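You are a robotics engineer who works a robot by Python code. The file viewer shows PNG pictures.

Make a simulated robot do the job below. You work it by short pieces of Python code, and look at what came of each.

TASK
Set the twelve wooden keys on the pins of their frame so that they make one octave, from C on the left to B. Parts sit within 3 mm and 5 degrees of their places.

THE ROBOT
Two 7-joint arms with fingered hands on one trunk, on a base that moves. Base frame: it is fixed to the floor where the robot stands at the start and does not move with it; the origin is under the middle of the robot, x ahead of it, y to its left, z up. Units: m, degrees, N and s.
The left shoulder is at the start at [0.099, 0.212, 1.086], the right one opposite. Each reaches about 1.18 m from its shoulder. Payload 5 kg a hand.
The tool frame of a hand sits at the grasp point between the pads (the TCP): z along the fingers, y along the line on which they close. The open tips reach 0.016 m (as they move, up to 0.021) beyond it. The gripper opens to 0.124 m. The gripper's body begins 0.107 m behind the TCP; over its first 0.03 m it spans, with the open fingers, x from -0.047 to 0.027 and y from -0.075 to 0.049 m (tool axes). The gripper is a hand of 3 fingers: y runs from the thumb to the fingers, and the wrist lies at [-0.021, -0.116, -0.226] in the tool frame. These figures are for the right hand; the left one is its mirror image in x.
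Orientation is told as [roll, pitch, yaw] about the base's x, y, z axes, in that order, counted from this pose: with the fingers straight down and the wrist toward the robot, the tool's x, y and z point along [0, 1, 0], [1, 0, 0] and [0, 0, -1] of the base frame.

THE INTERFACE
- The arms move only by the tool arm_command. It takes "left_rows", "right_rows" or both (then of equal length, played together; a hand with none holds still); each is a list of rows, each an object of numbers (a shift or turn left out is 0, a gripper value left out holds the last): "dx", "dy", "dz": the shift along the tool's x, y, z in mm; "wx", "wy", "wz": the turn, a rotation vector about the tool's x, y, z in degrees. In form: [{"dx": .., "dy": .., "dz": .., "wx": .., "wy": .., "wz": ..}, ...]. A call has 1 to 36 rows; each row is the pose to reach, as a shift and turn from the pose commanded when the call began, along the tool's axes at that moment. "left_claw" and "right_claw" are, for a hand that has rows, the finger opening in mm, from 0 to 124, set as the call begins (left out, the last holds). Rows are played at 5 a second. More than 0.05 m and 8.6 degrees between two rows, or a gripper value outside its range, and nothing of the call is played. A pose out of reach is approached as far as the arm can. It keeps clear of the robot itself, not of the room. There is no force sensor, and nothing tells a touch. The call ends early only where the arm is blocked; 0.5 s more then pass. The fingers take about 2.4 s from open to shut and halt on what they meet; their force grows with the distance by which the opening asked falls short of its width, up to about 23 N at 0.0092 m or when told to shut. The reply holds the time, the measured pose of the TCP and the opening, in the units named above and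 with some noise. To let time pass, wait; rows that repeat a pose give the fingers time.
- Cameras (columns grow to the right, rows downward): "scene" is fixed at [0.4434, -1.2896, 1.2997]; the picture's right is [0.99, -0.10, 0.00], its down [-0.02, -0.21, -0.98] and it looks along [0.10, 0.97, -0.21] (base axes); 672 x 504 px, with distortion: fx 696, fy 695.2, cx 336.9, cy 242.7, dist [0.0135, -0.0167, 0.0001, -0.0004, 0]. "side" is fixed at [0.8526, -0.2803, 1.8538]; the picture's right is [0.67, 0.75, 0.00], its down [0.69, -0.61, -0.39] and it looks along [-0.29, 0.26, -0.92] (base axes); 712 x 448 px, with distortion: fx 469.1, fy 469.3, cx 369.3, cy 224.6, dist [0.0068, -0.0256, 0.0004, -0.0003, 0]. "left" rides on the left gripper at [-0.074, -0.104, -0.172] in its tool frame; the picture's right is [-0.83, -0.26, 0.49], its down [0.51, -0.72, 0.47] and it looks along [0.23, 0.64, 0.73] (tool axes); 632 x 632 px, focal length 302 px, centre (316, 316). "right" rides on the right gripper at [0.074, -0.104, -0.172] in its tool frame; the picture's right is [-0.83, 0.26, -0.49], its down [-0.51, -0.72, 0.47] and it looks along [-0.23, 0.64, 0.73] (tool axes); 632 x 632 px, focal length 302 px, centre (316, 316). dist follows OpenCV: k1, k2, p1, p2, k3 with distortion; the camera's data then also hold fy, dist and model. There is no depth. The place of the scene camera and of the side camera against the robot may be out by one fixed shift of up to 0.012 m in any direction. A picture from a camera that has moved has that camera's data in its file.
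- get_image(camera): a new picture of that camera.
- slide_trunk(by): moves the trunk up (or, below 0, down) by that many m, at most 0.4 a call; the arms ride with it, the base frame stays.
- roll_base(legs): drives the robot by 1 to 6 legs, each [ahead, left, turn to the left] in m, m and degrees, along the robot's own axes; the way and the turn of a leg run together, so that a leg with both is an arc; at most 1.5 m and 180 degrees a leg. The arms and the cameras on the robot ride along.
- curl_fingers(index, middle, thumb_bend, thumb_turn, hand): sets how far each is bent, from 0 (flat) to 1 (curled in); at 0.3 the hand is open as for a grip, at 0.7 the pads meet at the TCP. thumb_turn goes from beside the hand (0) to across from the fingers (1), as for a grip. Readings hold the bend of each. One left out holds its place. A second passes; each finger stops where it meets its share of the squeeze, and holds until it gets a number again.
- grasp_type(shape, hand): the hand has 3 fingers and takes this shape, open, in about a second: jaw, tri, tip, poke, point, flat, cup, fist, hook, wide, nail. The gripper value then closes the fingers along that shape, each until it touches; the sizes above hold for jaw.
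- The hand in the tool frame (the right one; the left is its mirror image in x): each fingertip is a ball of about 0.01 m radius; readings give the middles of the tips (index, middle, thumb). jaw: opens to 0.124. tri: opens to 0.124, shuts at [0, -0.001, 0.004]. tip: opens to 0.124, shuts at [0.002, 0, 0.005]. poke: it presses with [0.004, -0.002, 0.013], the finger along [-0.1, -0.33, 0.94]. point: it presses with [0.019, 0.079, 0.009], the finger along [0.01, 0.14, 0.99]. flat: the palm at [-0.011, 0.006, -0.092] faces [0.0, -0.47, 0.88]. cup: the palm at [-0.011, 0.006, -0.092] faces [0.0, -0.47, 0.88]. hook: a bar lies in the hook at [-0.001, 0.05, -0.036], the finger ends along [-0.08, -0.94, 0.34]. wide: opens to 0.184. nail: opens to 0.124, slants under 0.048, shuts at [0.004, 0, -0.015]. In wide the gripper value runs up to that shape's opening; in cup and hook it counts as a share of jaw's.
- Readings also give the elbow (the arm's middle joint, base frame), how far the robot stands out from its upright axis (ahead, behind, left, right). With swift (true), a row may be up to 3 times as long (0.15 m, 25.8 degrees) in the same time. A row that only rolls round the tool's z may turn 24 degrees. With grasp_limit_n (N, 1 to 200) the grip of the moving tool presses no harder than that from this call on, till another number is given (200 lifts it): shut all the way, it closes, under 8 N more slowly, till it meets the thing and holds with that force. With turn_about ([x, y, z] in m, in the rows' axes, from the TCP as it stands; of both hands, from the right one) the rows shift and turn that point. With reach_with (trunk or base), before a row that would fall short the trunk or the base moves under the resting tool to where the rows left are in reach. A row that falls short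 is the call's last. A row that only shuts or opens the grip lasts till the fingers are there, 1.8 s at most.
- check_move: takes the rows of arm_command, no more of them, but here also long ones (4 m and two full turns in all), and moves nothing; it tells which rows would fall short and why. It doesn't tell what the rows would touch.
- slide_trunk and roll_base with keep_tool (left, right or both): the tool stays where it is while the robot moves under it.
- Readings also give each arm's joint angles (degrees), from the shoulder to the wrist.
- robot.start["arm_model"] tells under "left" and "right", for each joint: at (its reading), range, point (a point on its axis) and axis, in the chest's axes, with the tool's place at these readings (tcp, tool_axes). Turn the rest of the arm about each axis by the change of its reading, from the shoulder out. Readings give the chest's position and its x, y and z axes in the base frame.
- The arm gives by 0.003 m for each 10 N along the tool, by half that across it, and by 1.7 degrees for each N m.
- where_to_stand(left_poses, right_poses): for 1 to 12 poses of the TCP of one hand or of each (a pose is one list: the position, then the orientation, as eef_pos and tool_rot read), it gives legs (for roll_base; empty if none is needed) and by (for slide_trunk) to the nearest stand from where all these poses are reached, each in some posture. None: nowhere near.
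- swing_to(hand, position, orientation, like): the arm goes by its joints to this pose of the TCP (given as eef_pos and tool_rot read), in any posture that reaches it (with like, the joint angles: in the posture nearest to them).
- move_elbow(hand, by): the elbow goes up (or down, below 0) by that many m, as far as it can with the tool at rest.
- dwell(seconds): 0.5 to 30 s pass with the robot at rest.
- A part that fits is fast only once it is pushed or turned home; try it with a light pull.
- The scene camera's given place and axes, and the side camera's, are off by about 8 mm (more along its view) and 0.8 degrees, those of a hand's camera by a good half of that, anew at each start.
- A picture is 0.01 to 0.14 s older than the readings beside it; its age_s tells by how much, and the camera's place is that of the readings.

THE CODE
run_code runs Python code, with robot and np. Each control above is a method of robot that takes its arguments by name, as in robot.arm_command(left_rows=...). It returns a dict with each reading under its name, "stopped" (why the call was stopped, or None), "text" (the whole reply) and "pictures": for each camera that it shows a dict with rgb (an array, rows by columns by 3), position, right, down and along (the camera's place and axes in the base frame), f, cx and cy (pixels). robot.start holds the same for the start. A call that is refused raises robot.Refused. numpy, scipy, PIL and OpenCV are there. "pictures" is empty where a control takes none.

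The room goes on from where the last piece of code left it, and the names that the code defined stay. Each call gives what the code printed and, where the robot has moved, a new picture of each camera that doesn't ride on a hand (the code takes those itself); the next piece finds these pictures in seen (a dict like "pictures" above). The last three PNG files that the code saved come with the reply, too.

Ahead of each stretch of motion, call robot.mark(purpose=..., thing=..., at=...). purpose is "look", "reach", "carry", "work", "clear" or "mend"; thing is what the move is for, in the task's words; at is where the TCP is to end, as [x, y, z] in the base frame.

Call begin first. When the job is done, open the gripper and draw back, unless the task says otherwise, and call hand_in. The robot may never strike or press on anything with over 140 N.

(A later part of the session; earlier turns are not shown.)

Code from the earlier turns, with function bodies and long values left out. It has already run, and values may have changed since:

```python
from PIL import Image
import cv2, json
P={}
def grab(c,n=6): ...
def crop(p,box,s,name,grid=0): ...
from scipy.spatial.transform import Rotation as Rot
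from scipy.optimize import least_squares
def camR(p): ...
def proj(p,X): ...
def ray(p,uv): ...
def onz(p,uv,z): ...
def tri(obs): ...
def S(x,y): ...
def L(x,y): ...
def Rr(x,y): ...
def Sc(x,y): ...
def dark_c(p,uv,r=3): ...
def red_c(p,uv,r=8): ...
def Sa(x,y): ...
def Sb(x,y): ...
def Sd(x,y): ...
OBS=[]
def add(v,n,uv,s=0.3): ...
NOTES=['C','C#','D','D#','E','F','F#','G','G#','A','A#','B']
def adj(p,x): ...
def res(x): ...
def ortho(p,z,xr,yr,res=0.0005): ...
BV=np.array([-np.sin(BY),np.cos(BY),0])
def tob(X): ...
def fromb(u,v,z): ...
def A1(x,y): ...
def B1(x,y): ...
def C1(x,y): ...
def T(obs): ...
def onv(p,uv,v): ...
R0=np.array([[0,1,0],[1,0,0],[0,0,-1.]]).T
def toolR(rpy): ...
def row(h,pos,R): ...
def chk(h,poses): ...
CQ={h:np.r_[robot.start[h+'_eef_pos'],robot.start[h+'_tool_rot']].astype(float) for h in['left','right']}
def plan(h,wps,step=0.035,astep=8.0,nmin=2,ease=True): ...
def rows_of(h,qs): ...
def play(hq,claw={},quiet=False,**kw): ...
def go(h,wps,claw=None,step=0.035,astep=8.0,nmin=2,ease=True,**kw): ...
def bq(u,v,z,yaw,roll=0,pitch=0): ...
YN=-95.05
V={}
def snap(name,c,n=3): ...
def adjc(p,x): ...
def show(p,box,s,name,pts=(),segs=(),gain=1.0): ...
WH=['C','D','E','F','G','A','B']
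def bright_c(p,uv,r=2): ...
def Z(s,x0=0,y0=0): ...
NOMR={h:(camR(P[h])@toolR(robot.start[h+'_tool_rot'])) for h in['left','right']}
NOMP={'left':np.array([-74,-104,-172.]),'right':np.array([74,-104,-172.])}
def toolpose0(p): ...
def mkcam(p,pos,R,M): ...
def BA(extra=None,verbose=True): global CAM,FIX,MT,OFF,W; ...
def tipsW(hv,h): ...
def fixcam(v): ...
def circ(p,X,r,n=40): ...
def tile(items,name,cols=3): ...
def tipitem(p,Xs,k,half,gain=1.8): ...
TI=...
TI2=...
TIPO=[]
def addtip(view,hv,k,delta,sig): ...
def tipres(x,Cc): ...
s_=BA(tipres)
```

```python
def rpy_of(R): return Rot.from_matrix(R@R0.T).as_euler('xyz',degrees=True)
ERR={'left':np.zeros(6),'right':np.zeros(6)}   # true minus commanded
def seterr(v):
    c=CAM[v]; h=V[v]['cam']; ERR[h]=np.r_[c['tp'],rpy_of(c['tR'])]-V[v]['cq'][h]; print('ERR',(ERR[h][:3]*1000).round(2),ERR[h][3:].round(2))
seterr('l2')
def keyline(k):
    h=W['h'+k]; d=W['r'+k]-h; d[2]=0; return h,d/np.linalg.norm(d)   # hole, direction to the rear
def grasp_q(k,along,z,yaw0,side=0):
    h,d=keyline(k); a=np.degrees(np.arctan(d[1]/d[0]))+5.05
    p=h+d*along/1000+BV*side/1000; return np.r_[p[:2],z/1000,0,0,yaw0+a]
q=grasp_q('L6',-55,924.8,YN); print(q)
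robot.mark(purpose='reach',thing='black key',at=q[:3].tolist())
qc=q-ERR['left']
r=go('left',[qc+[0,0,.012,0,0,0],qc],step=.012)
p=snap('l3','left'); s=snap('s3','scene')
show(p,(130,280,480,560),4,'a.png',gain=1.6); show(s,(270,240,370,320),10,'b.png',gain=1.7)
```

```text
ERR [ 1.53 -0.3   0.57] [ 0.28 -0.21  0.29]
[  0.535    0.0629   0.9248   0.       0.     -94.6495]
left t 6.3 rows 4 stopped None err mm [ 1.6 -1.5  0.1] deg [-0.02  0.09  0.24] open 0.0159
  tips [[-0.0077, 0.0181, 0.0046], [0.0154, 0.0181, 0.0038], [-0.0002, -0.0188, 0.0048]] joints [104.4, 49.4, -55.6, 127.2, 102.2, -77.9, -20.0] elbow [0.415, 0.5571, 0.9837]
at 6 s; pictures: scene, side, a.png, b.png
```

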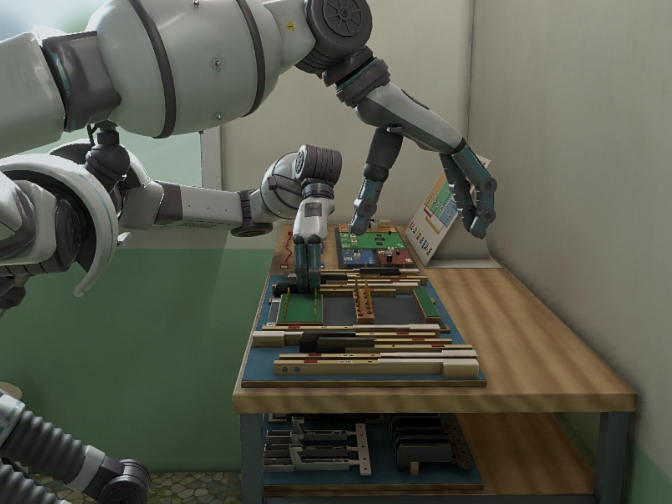

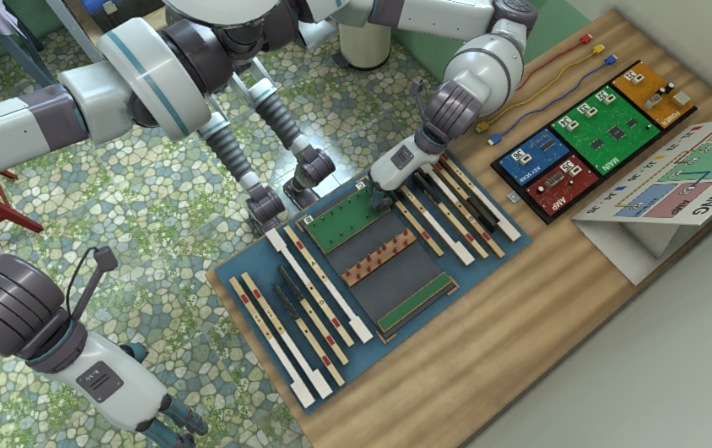

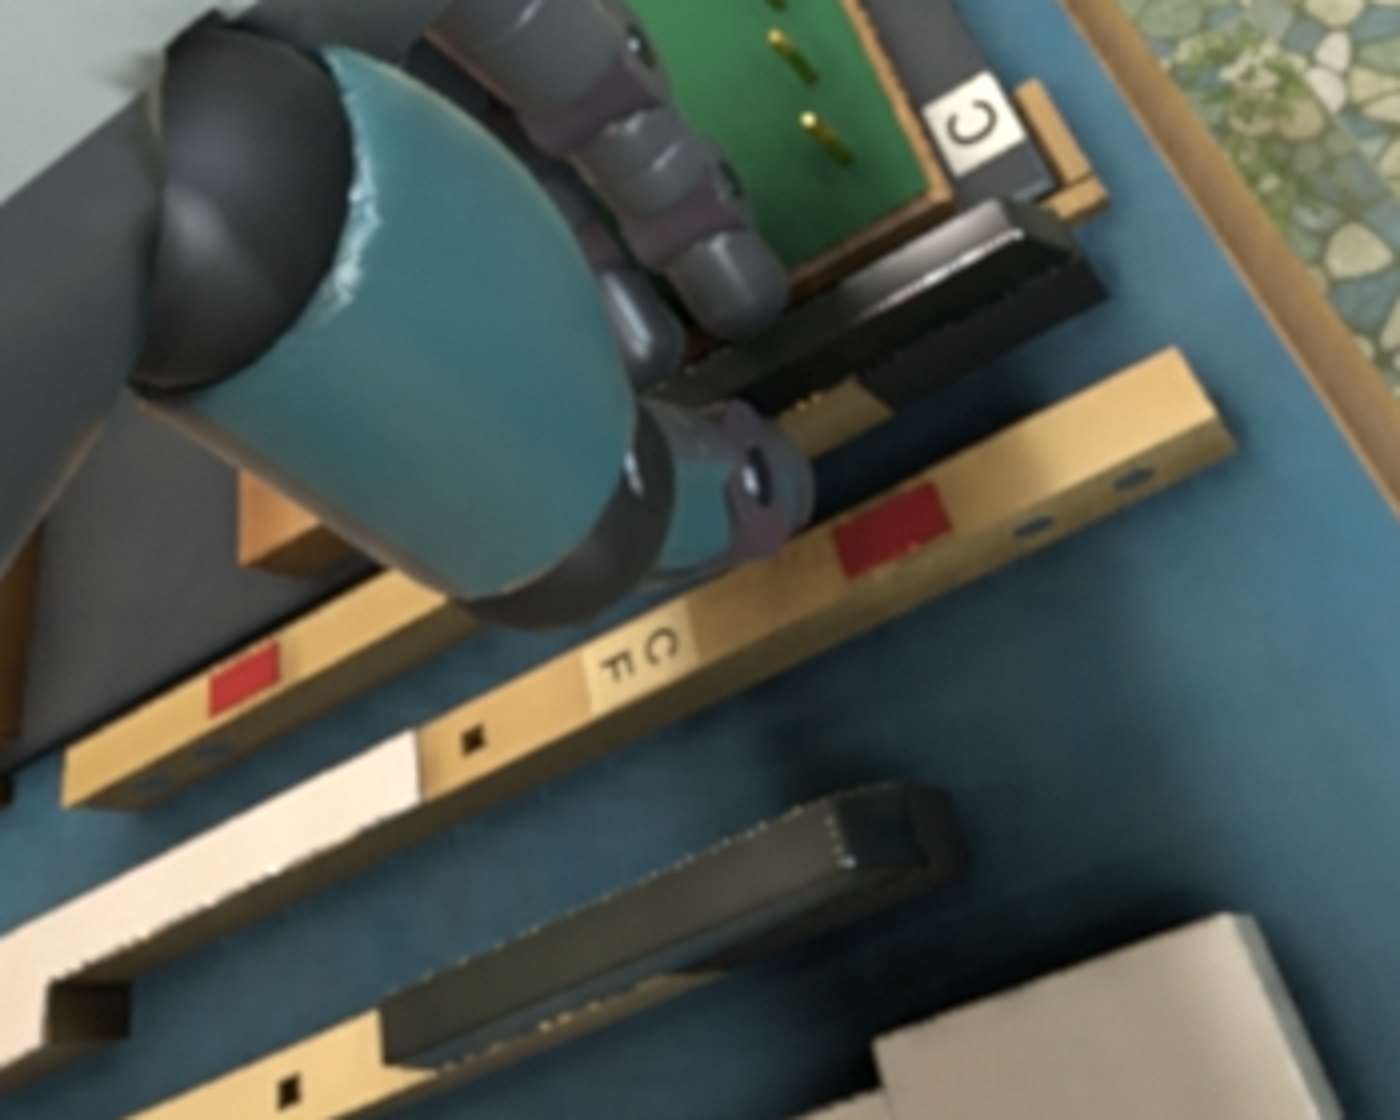

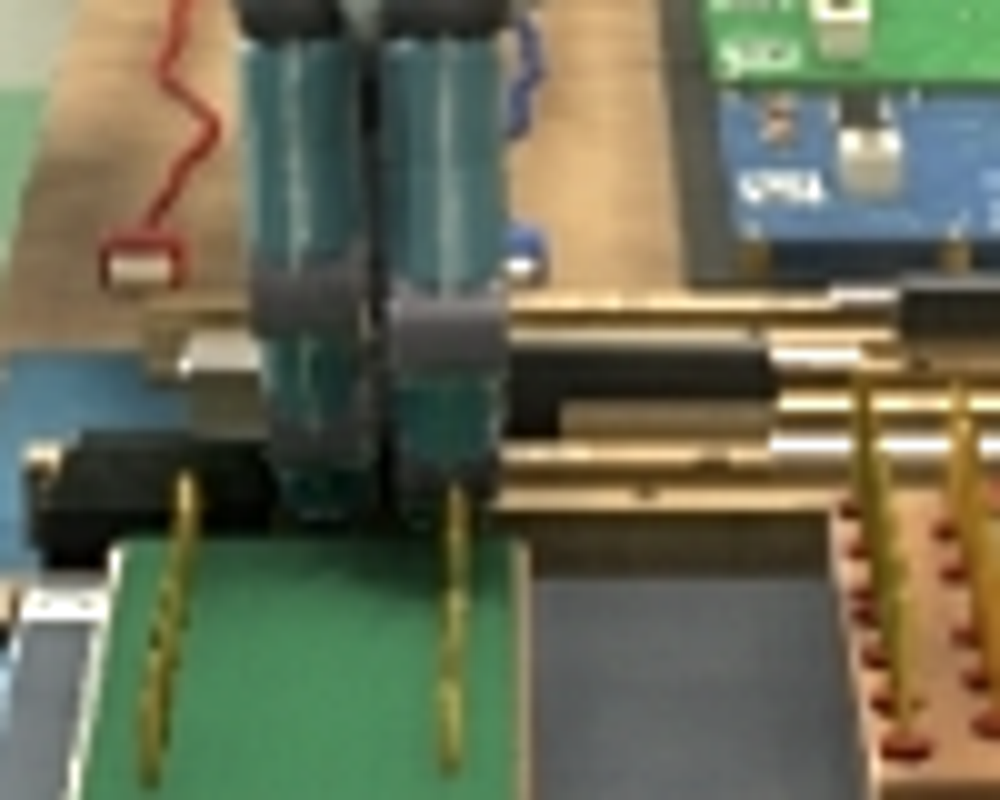

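```python
poly=np.array([(0,535),(100,508),(240,489),(400,437),(452,444),(494,483),(562,551),(597,582),(604,608),(644,663),(659,700),(655,760),(668,790),(663,833),(590,858),(540,878),(495,868),(330,760),(263,853),(153,963),(0,1045)])/2
HM={}
m=np.zeros((632,632),np.uint8); cv2.fillPoly(m,[poly.round().astype(np.int32)],1); m=cv2.dilate(m,np.ones((5,5),np.uint8)); HM['left']=m; HM['right']=cv2.dilate(m[:,::-1].copy(),np.ones((11,11),np.uint8))
HD={h:cv2.distanceTransform(1-HM[h],cv2.DIST_L2,3) for h in HM}
def free(p,uv,mar):
    u,v=int(round(uv[0])),int(round(uv[1]))
    if not(mar+2<u<629-mar and mar+2<v<629-mar): return False
    return HD[p['cam']][v,u]>mar
def cam0(v):
    p=V[v]; h=p['cam']; pos,R=toolpose0(p)
    pos=(pos+p['position']-R@(NOMP[h]+OFF[h])/1000)/2
    return mkcam(p,pos,R,MT[h])
def autoadd(v,names,tol=1.5):
    c=cam0(v); ob=[]
    for n in names:
        X=W[n]; D=(X-c['position'])@c['along']
        if D<.05: continue
        uv=proj(c,X)[0]; sc=302/D/1000
        try:
            if n[0]=='h' and free(c,uv,4*sc): ob.append((n,dark_c(c,uv,max(3,int(4.2*sc))),.3))
            if n[0]=='r' and free(c,uv,11*sc): ob.append((n,red_c(c,uv,int(15*sc)+2),.4))
            if n[0]=='f' and free(c,uv,4): ob.append((n,bright_c(c,uv),.5))
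        except Exception as e: pass
    ob=[o for o in ob if np.isfinite(o[1]).all()]
    X=np.array([W[o[0]] for o in ob]); U=np.array([o[1] for o in ob])
    f=lambda x: np.r_[((proj(mkcam(V[v],c['tp']+x[:3]/1000,Rot.from_rotvec(np.radians(x[3:])).as_matrix()@c['tR'],MT[c['cam']]),X)-U)/.3).ravel(),x[:3]/1,x[3:]/.08]
    s=least_squares(f,np.zeros(6),loss='cauchy'); e=s.fun[:-6].reshape(-1,2)*.3
    keep=[o for o,ee in zip(ob,e) if np.hypot(*ee)<tol]
    print(v,'shift',s.x.round(2),{o[0]:ee.round(1).tolist() for o,ee in zip(ob,e)})
    for n,uv,sg in keep: add(v,n,uv,sg)
autoadd('l3',[n for n in W if n[1]=='L' or n in('fC','fD','fE','rR1')],.8)
s_=BA(tipres); seterr('l3')
print(tob(CAM['l3']['tp']),tob(W['hL6']),tob(W['rL6']))
robot.mark(purpose='reach',thing='black key',at=q[:3].tolist())
r=play({'left':[CQ['left']]},{'left':0},grasp_limit_n=12)
p=snap('l4','left')
show(p,(130,280,480,560),4,'a.png',gain=1.6)
```

```text
l3 shift [-0.71  0.6   0.14  0.01  0.02  0.07] {'fC': [0.1, -0.1], 'fD': [-0.3, 0.0], 'fE': [-0.1, -0.2], 'hL3': [0.0, 0.1], 'hL4': [0.1, 0.0], 'hL5': [-0.0, -0.0], 'rL4': [0.0, -0.0], 'rL5': [0.0, 0.0], 'rL6': [-0.0, 0.1], 'rR1': [0.2, 0.2]}
cost 31.255740459413875 
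 [[ 5.85  0.24  4.1   0.07 -0.15  0.23]
 [ 4.12  2.03 -0.9   0.17  0.27  0.25]
 [-2.5  -4.7  -1.11  0.02  0.09 -0.07]
 [ 1.9   2.12 -1.92 -0.23  0.02  0.41]] 
sd [0.62 0.61 0.68 0.09 0.1  0.09 1.24 1.28 1.04 0.22 0.2  0.17] off [ 0.28  0.37  0.19  0.1  -0.34 -1.19] z [911.69 912.58 919.53 927.52 946.  ] 0.73
l1 dpose [ 0.69 -0.6   0.64  0.01 -0.01 -0.02] rms 0.11 max 0.35 vs cmd [ 1.25 -0.81  2.24]
l2 dpose [-0.13 -0.65 -0.8   0.    0.   -0.03] rms 0.05 max 0.1 vs cmd [ 1.74 -0.6   0.5 ]
l3 dpose [-0.3   0.3   0.18  0.01  0.01  0.03] rms 0.08 max 0.2 vs cmd [ 1.33 -1.22  0.25]
left dpose [ 0.91 -1.06 -0.12  0.01 -0.02  0.03] rms 0.08 max 0.24 vs cmd [ 0.91 -1.06 -0.12]
right dpose [-0.69  0.13  0.38 -0.   -0.01  0.01] rms 0.1 max 0.26 vs cmd [-0.69  0.13  0.38]
ERR [ 1.33 -1.22  0.25] [0.   0.13 0.21]
[[-98.7916 107.1859 924.4762]] [[-43.559  108.2297 911.712 ]] [[ 26.1168 108.7005 912.5479]]
left t 7.5 rows 1 stopped None err mm [ 1.7 -1.4  0.6] deg [0.08 0.09 0.34] open 0.0034
  tips [[-0.0092, 0.0108, 0.0059], [0.0158, 0.0135, 0.0047], [-0.001, -0.0142, 0.0036]] joints [104.5, 49.5, -55.6, 127.3, 102.2, -77.9, -19.9] elbow [0.415, 0.5571, 0.9837]
at 7 s; pictures: scene, side, a.png
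```

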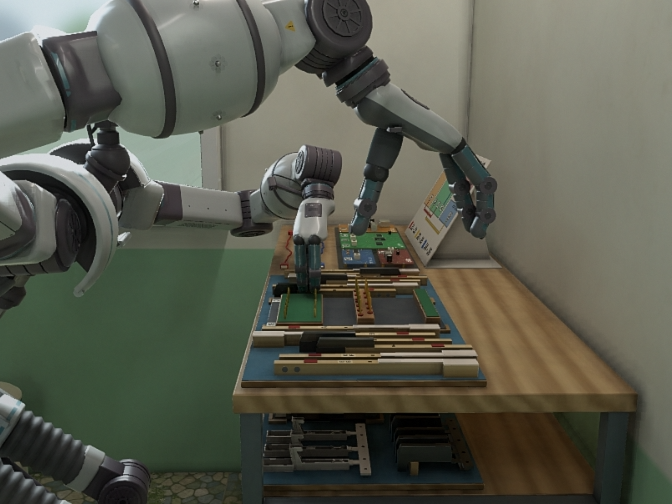

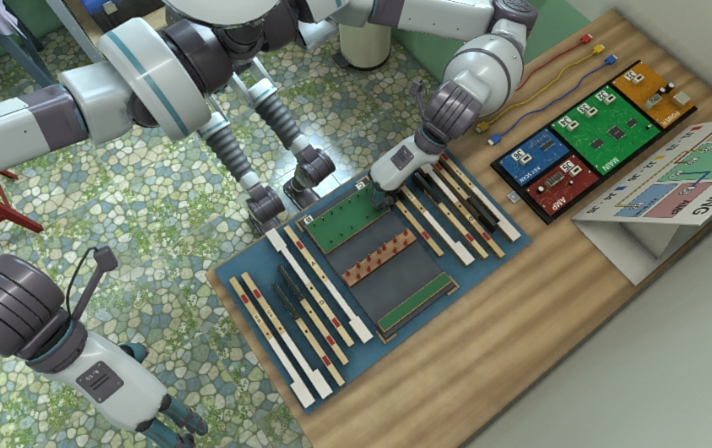

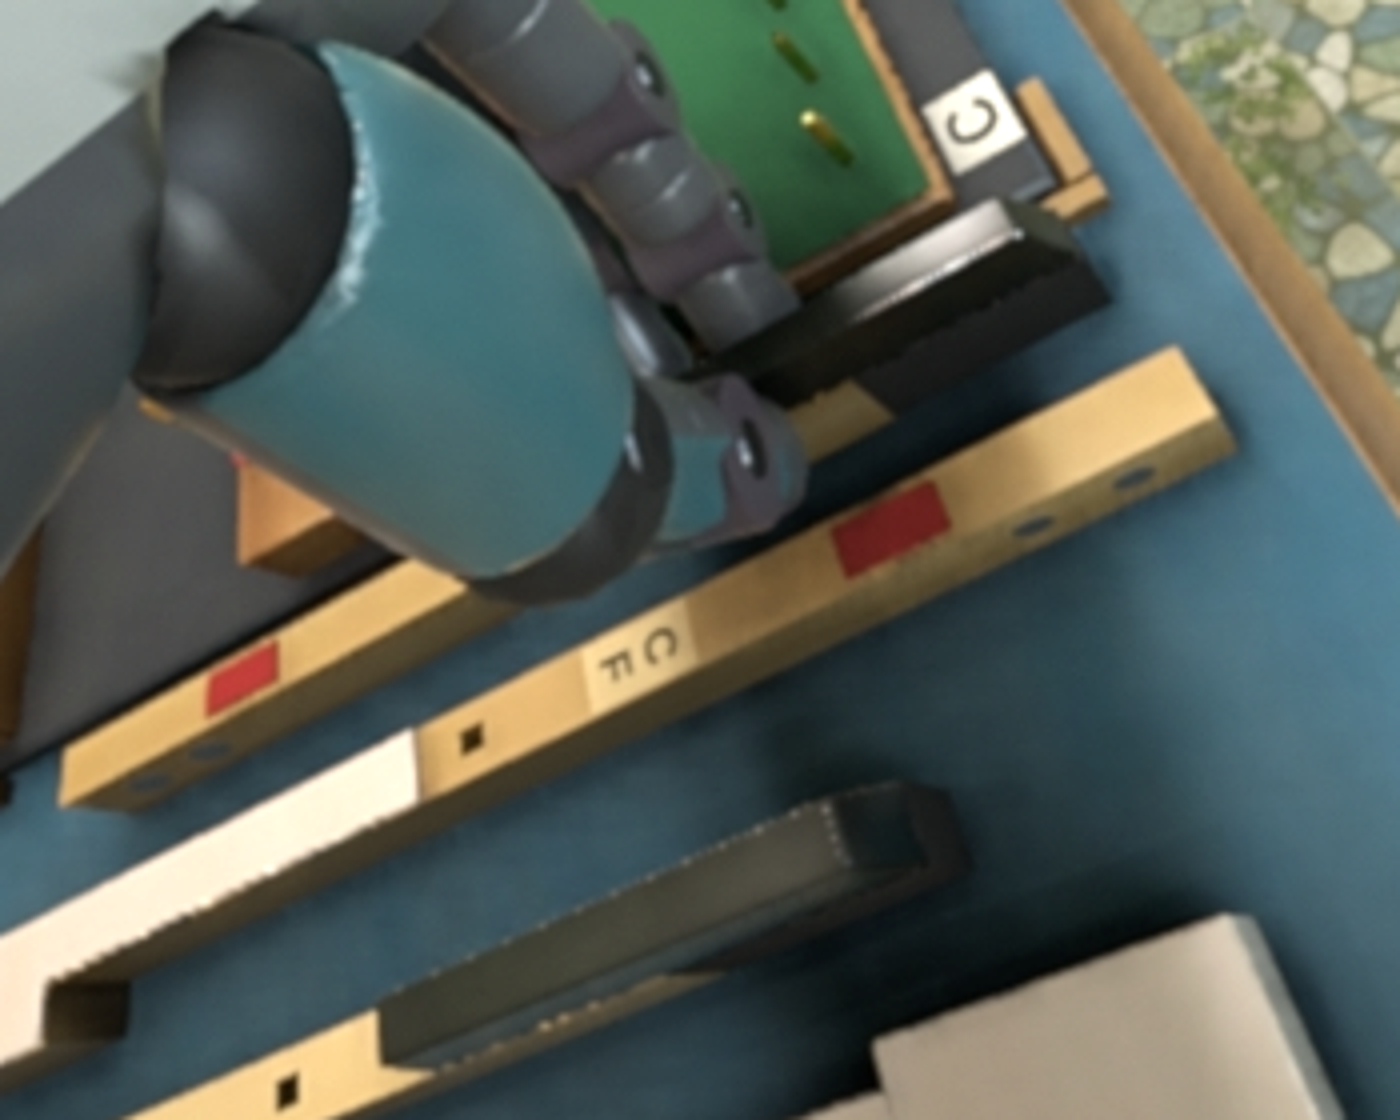

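```python
robot.mark(purpose='carry',thing='black key',at=fromb(-38.6,60.6,955).tolist())
q0=CQ['left'].copy()
r=go('left',[q0+[0,0,.02,0,0,0],bq(-60,104,990,YN)-ERR['left']],step=.016)
p=snap('l5','left'); s=snap('s5','scene')
show(p,(130,280,480,560),4,'a.png',gain=1.6); show(s,(270,220,440,320),8,'b.png',gain=1.7)
```

```text
left t 9.3 rows 7 stopped None err mm [ 2.3 -0.3 -0.9] deg [ 0.   -0.27 -0.04] open 0.0034
  tips [[-0.0074, 0.0105, 0.005], [0.0158, 0.0135, 0.0047], [0.0016, -0.0133, 0.0045]] joints [110.7, 45.5, -53.8, 119.9, 107.0, -82.4, -21.0] elbow [0.4474, 0.5366, 1.012]
at 9 s; pictures: scene, side, a.png, b.png
```

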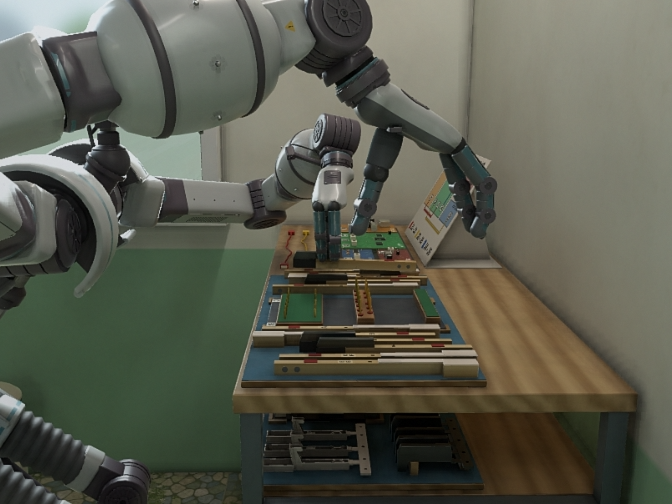

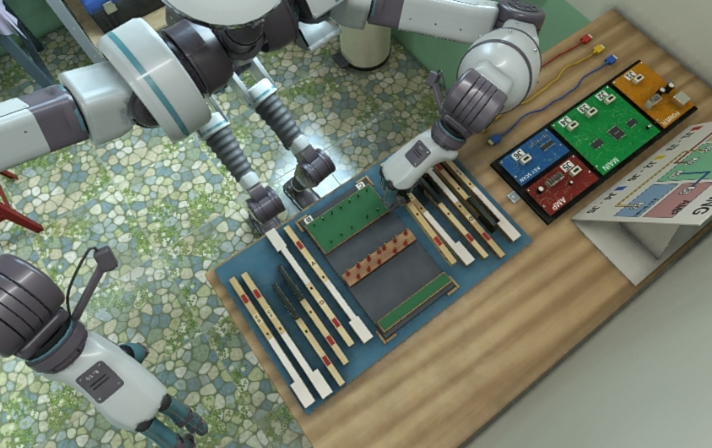

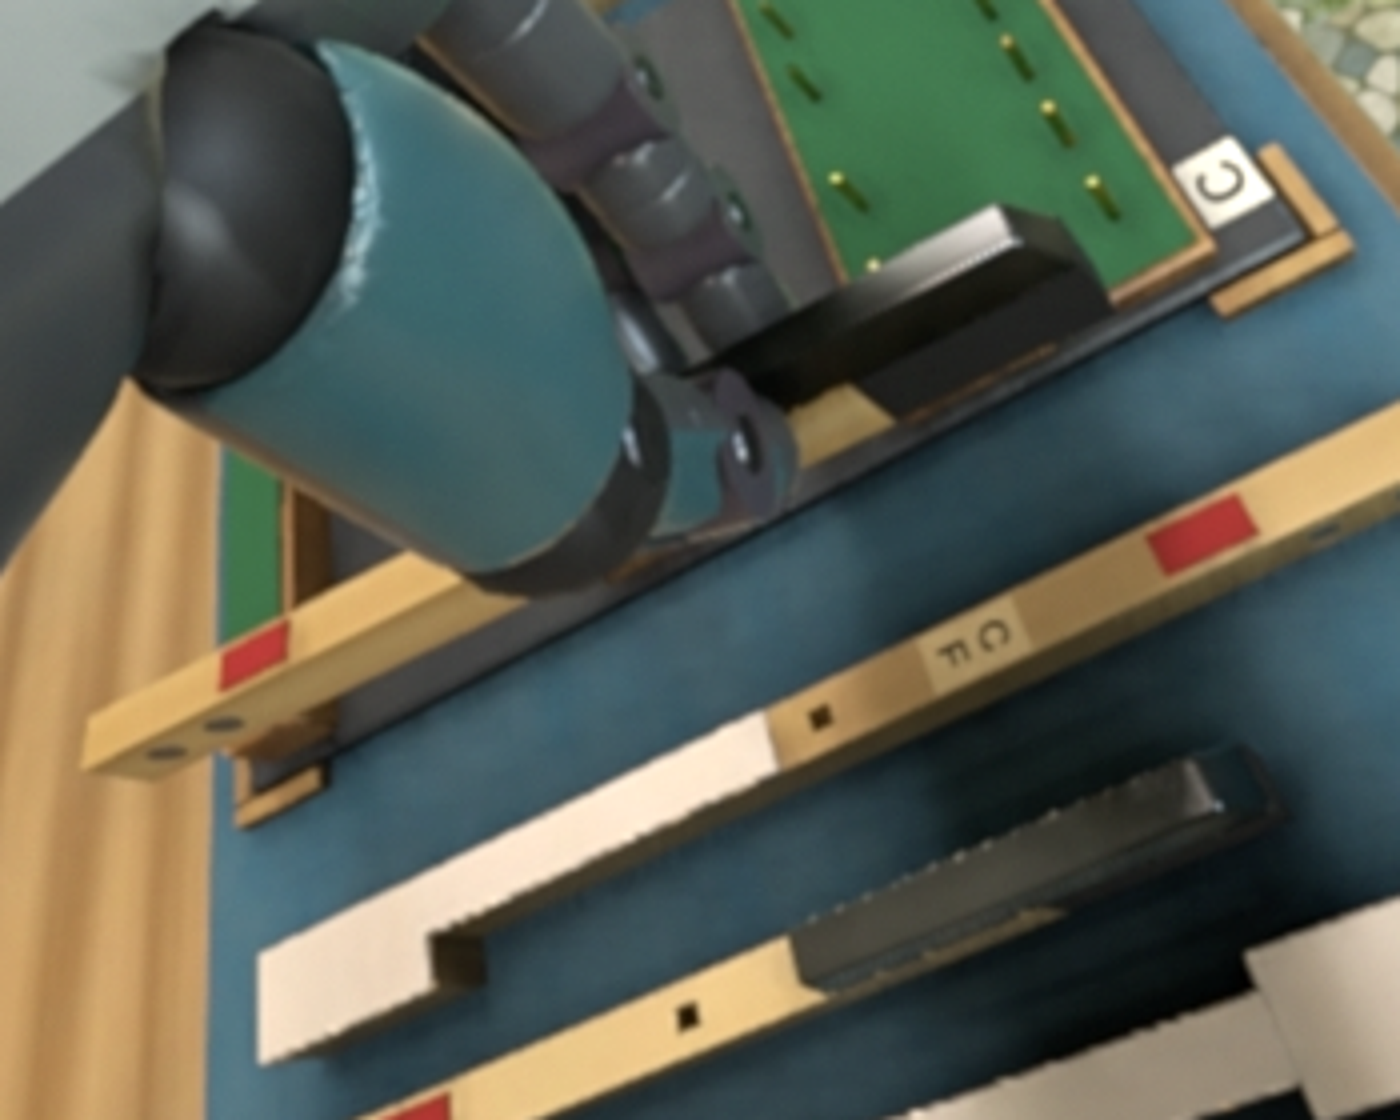

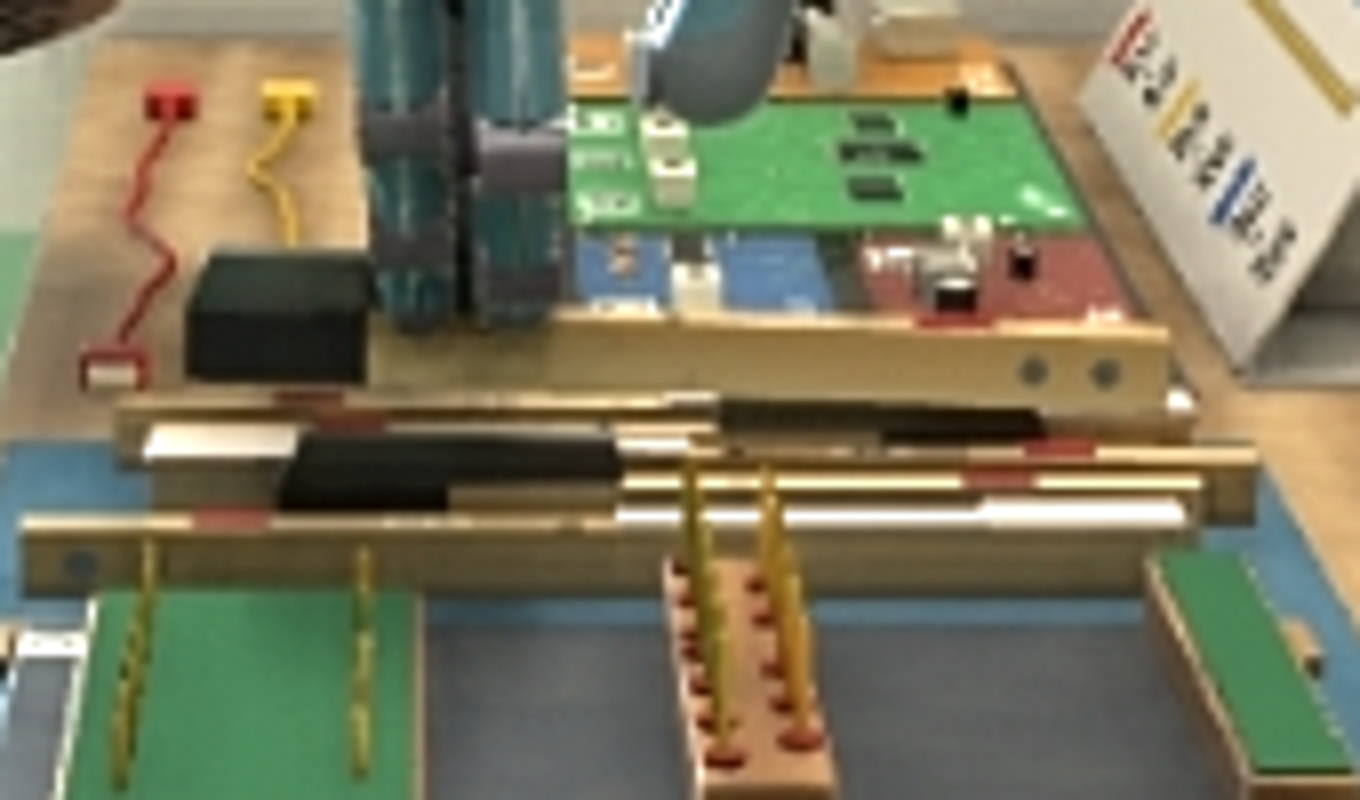

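```python
from scipy.ndimage import map_coordinates, gaussian_filter
from scipy.spatial import ConvexHull
DM=dict(H=18.,bw=11.6,br=125.,bf=-121.,bb=-31.5,bp=-76.,bt=8.,bh=12.6,btf=-116.5,bred=70.,ww=12.7,wr=142.,wf=-160.,wh=-108.,wt=-11.,wz=1.5,hw=22.6,wred=88.,rz=.9,
        oC=-4.9,oG=-1.5)
def hoff(t,D): return {'C':D['oC'],'E':-D['oC'],'D':0.,'G':D['oG'],'A':-D['oG']}[t]
def box(x0,x1,y0,y1,z0,z1): return np.array([[x,y,z] for x in(x0,x1) for y in(y0,y1) for z in(z0,z1)],float)
ex,ey,ez=np.eye(3)
def keymodel(t,D):
    E=[]; H=D['H']
    def e(a,b,n1,n2=None,w=1,ch=None): E.append((np.array(a,float),np.array(b,float),n1,n1 if n2 is None else n2,w,ch))
    if t=='b':
        w=D['bw']/2; tw=D['bt']/2; r,f,bb,h=D['br'],D['bf'],D['bb'],D['bh']
        parts=[box(f,r,-w,w,-H,0),np.array([[x,y,0] for x in(f,bb) for y in(-w,w)]+[[x,y,h] for x in(D['btf'],bb) for y in(-tw,tw)])]
        for s in(1,-1):
            n=s*ey; ns=np.array([0,s*h,w-tw]); ns/=np.linalg.norm(ns)
            e((bb,s*w,0),(D['bred']-13,s*w,0),ez,n); e((D['bred']+13,s*w,0),(r,s*w,0),ez,n)
            e((D['bp'],s*w,-H),(r,s*w,-H),-ez,n); e((f,s*w,-H),(D['bp'],s*w,-H),-ez,n,.6)
            e((r,s*w,0),(r,s*w,-H),ex,n); e((f,s*w,0),(f,s*w,-H),-ex,n,.6); e((D['bp'],s*w,0),(D['bp'],s*w,-H),n)
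            e((D['bp'],s*w,0),(bb,s*w,0),n,None,.5)
            e((D['btf'],s*tw,h),(bb,s*tw,h),ez,ns,.5); e((D['btf'],s*tw,h),(f,s*w,0),-ex,ns,.4)
        e((r,-w,0),(r,w,0),ez,ex); e((r,-w,-H),(r,w,-H),-ez,ex); e((f,-w,-H),(f,w,-H),-ez,-ex,.6); e((D['btf'],-tw,h),(D['btf'],tw,h),ez,-ex,.4)
        red=D['bred']
    else:
        w=D['ww']/2; r,f,hx,tz=D['wr'],D['wf'],D['wh'],D['wz']; o=hoff(t,D); y0,y1=o-D['hw']/2,o+D['hw']/2
        parts=[box(D['wt'],r,-w,w,-H,0),box(hx,D['wt'],-w,w,-H,tz),box(f,hx,y0,y1,-H,tz)]
        for s in(1,-1):
            n=s*ey; y=y1 if s>0 else y0
            e((D['wt'],s*w,0),(D['wred']-13,s*w,0),ez,n); e((D['wred']+13,s*w,0),(r,s*w,0),ez,n)
            e((hx,s*w,tz),(D['wt'],s*w,tz),ez,n); e((hx,s*w,-H),(r,s*w,-H),-ez,n); e((r,s*w,0),(r,s*w,-H),ex,n)
            e((f,y,tz),(hx,y,tz),ez,n); e((f,y,-H),(hx,y,-H),-ez,n); e((f,y,tz),(f,y,-H),-ex,n,.6)
            if abs(y-s*w)>3: e((hx,s*w,tz),(hx,y,tz),ez,ex); e((hx,y,tz),(hx,y,-H),ex,n,.6)
        e((r,-w,0),(r,w,0),ez,ex); e((r,-w,-H),(r,w,-H),-ez,ex); e((f,y0,tz),(f,y1,tz),ez,-ex,.6); e((f,y0,-H),(f,y1,-H),-ez,-ex,.6); e((D['wt'],-w,tz),(D['wt'],w,tz),ez,None,.6)
        red=D['wred']
    return dict(E=E,parts=parts,pts=[('h',np.zeros(3)),('r',np.array([red,0,D['rz']]))])
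DF=dict(f0=-141.,f1=-69.,fv=83.5,fz=-8.5,b0=118.,b1=141.,bv=83.5,bz=0.,uw=-133.,ub=-80.,ubb=18.,pz=8.,pb=29.,sc=1.,l0=-162.,l1=-147.,lz=-20.,lv0=61.,lv1=81.,r0=-8.,r1=26.,rv=86.,rz=-1.5)
VB0=dict(zip(NOTES,[75.55,61.3,47.05,32.9,18.5,5.1,-8.2,-21.75,-35.2,-48.7,-62.2,-75.55]))
for n in NOTES: DF['v'+n]=VB0[n]
DF['wp']=23.57
def pinxy(n,D):
    if n in WH: return np.array([0,D['v'+n]]),np.array([D['uw'],(3-WH.index(n))*D['wp']])
    return np.array([D['ubb'],D['v'+n]]),np.array([D['ub'],D['v'+n]])
def framemodel(D):
    E=[]
    def e(a,b,n1,n2=None,w=1,ch=None): E.append((np.array(a,float),np.array(b,float),n1,n1 if n2 is None else n2,w,ch))
    def rect(x0,x1,y0,y1,z,ch,w=1):
        c=[(x0,y0,z),(x1,y0,z),(x1,y1,z),(x0,y1,z)]
        for i in range(4): e(c[i],c[(i+1)%4],ez,None,w,ch)
    rect(D['f0'],D['f1'],-D['fv'],D['fv'],D['fz'],'g',.5); rect(D['b0'],D['b1'],-D['bv'],D['bv'],D['bz'],'g',.5)
    rect(D['l0'],D['l1'],D['lv0'],D['lv1'],D['lz'],None); rect(D['l0'],D['l1'],-D['lv1'],-D['lv0'],D['lz'],None)
    rect(D['r0'],D['r1'],-D['rv'],D['rv'],D['rz'],None,.4)
    pts=[]
    for n in NOTES:
        b,f=pinxy(n,D); e((*f,D['fz']),(*f,D['pz']),None,None,2,'pin'); pts.append(('w',np.r_[b,0]))
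    parts=[box(D['f0']-2,D['f1']+2,-86,86,-20,D['fz']-2),box(D['r0'],D['r1'],-D['rv'],D['rv'],-20,D['rz']),box(D['b0']-2,D['b1']+2,-86,86,-20,D['bz']-2)]
    return dict(E=E,parts=parts,pts=pts)
def pose6(x): return np.array(x[:3],float),Rot.from_euler('xyz',x[3:],degrees=True).as_matrix()   # mm, deg in the base frame
def tow(x,X): t,R=pose6(x); return (np.atleast_2d(X)@R.T+t)/1000
def hulls(model,x): return [ConvexHull(tow(x,p)).equations for p in model['parts']]
def occluded(C,X,HS,shrink=.0004):
    d=C-X; occ=np.zeros(len(X),bool)
    for Eq in HS:
        a=X@Eq[:,:3].T+Eq[:,3]+shrink; b=d@Eq[:,:3].T
        with np.errstate(divide='ignore',invalid='ignore'): t=-a/b
        lo=np.where(b<0,t,0).max(1).clip(0); hi=np.where(b>0,t,1).min(1).clip(None,1)
        occ|=(lo<hi)&~((np.abs(b)<1e-12)&(a>0)).any(1)
    return occ
GAM=1.0
def chan(p):
    if p.get('_g')!=GAM:
        a=(p['rgb']/255.)**GAM*255; p['_ch']=[a[...,i] for i in range(3)]; p['_g']=GAM
    return p['_ch']
def visible(c,uv,mar):
    Hh,Ww=c['rgb'].shape[:2]; ok=(uv[:,0]>mar+2)&(uv[:,0]<Ww-3-mar)&(uv[:,1]>mar+2)&(uv[:,1]<Hh-3-mar)
    if c['cam'] in HD:
        iu=uv.round().astype(int).clip(0,631); ok&=HD[c['cam']][iu[:,1],iu[:,0]]>mar*.5
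    return ok
def measure(c,model,x,others=(),Rs=2.5,sp=4.):
    CH=chan(V[c['name']]); t,R=pose6(x); own=hulls(model,x); out=[]; pts=[]; C=c['position']; offs=np.arange(-Rs-3,Rs+3.01,.25)
    for i,(a,b,n1,n2,w,ch) in enumerate(model['E']):
        A,B=tow(x,[a,b])
        if min((A-C)@c['along'],(B-C)@c['along'])<.03: continue
        vd=C-(A+B)/2; vd/=np.linalg.norm(vd)
        if n1 is not None:
            d1,d2=(R@n1)@vd,(R@n2)@vd
            if max(d1,d2)<.05: continue
            if 0<min(d1,d2)<.12 and n1 is not n2: w=w*.3
        ua,ub=proj(c,[A,B]); Lp=np.linalg.norm(ub-ua)
        if Lp<5: continue
        m=(min(3.,Lp*.4) if ch!='pin' else Lp*.4)/Lp; ns=max(1,int(min(Lp,600)*(1-2*m)/sp)+1); s=np.linspace(m,1-m,ns) if ns>1 else np.array([.5])
        if ch=='pin': s=np.array([.3,.55])
        X=A+np.outer(s,B-A); uv=proj(c,X); ok=visible(c,uv,3)&~occluded(C,X,own)
        if len(others): ok&=~occluded(C,X,others,-.0015)
        if not ok.any(): continue
        s=s[ok]; uv=uv[ok]; tg=(ub-ua)/Lp; nn=np.array([-tg[1],tg[0]]); tt=np.array([-1.5,-.5,.5,1.5])*(1 if Lp>9 and ch!='pin' else .5)
        G=uv[:,None,None,:]+offs[None,:,None,None]*nn+tt[None,None,:,None]*tg
        pr=np.stack([map_coordinates(k,[G[...,1],G[...,0]],order=1,mode='nearest').mean(2) for k in CH],-1)
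        if ch in('g','pin'): pr=(pr[...,1]-pr[...,0]*(1 if ch=='g' else .6)-(.0 if ch=='g' else -.4)*pr[...,2])[...,None]*1.5
        if ch=='pin':
            y=pr[...,0]; k=9; g=np.zeros_like(y); ys=gaussian_filter(y,(0,3)); g[:,k:-k]=(np.minimum(ys[:,:-2*k],ys[:,2*k:])*.4+(ys[:,:-2*k]+ys[:,2*k:])*.3-ys[:,k:-k]).clip(0)/2
        else: g=np.linalg.norm(gaussian_filter(pr,(0,2.4,0),order=(0,1,0)),axis=2)*4
        lm=(g>=np.roll(g,1,1))&(g>=np.roll(g,-1,1))&(np.abs(offs)<=Rs); sc=np.where(lm,np.sqrt(g)*np.exp(-.5*(offs/Rs)**2),0); j=sc.argmax(1)
        for k_,jj in enumerate(j):
            if sc[k_,jj]<=0 or g[k_,jj]<5: continue
            y0,y1,y2=g[k_,jj-1:jj+2]; o=offs[jj]+.25*.5*(y0-y2)/(y0-2*y1+y2-1e-9)
            out.append((i,s[k_],*(uv[k_]+o*nn),*nn,w*min(1,y1/20)/max(1,ns/8)**.4))
    for i,(k,X) in enumerate(model['pts']):
        X=tow(x,X); Dd=(X[0]-C)@c['along']
        if Dd<.05 or k=='w': continue
        uv=proj(c,X); sc=c['f']/Dd/1000; rad={'h':4,'r':9}[k]
        ring=X+np.array([[rad,0,0],[-rad,0,0],[0,4,1],[0,-4,1],[0,0,.5]])@R.T/1000
        if not visible(c,proj(c,ring),2).all() or occluded(C,ring,own+list(others)).any(): continue
        try:
            m=dark_c(c,uv[0],max(3,int(4.2*sc))) if k=='h' else red_c(c,uv[0],int(15*sc)+2)
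            if np.isfinite(m).all() and np.linalg.norm(m-uv[0])<Rs+1: pts.append((i,*m))
        except Exception: pass
    return np.array(out).reshape(-1,7),np.array(pts).reshape(-1,3)
def mres(c,model,x,M,sig=.35,psig=.15):
    o,pt=M; r=[]
    if len(o):
        ii=o[:,0].astype(int); A=np.array([e[0] for e in model['E']])[ii]; B=np.array([e[1] for e in model['E']])[ii]
        r.append(((proj(c,tow(x,A+(B-A)*o[:,1:2]))-o[:,2:4])*o[:,4:6]).sum(1)*o[:,6]/sig)
    if len(pt): r.append(((proj(c,tow(x,[model['pts'][int(i)][1] for i in pt[:,0]]))-pt[:,1:])/psig).ravel())
    return np.concatenate(r) if r else np.zeros(0)
for k in V: V[k]['name']=k
KT=dict(L1='E',L2='b',L3='D',L4='b',L5='C',L6='b',R1='A',R2='G',R3='b',R4='b',R5='C',R6='E')
KP={}
for k in KT:
    h,d=keyline(k); KP[k]=np.r_[h*1000,0,0,np.degrees(np.arctan2(d[1],d[0]))]
FP=np.r_[(W['wC']+W['wB'])*500,0,0,-4.85]
autoadd('l5',[n for n in W if (n[1]=='L' and n[2]!='6') or n in('fC','fD','fE','rR1','fD#')],.8)
s_=BA(tipres,False)
for v in CAM: CAM[v]['name']=v
def segs_of(model,x): return [tuple(tow(x,[e[0],e[1]])) for e in model['E']]
sg=segs_of(framemodel(DF),FP)+sum([segs_of(keymodel(KT[k],DM),KP[k]) for k in KT],[])
show(CAM['l2'],(120,200,480,632),3.5,'a.png',segs=sg,gain=1.5); show(CAM['l1'],(230,170,632,560),3.7,'b.png',segs=sg,gain=1.7)
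```

```text
l5 shift [-0.91  1.19 -0.32  0.03 -0.    0.02] {'fC': [0.0, 0.1], 'fD': [-0.1, 0.0], 'fD#': [-0.0, -0.1], 'fE': [0.1, -0.1], 'hL3': [-0.0, 0.0], 'hL4': [-0.1, 0.0], 'hL5': [-0.0, 0.1], 'rL2': [-0.0, -0.0], 'rL4': [0.1, 0.1], 'rL5': [0.2, -0.2], 'rR1': [0.0, 0.2]}
at 9 s; pictures: a.png, b.png
```

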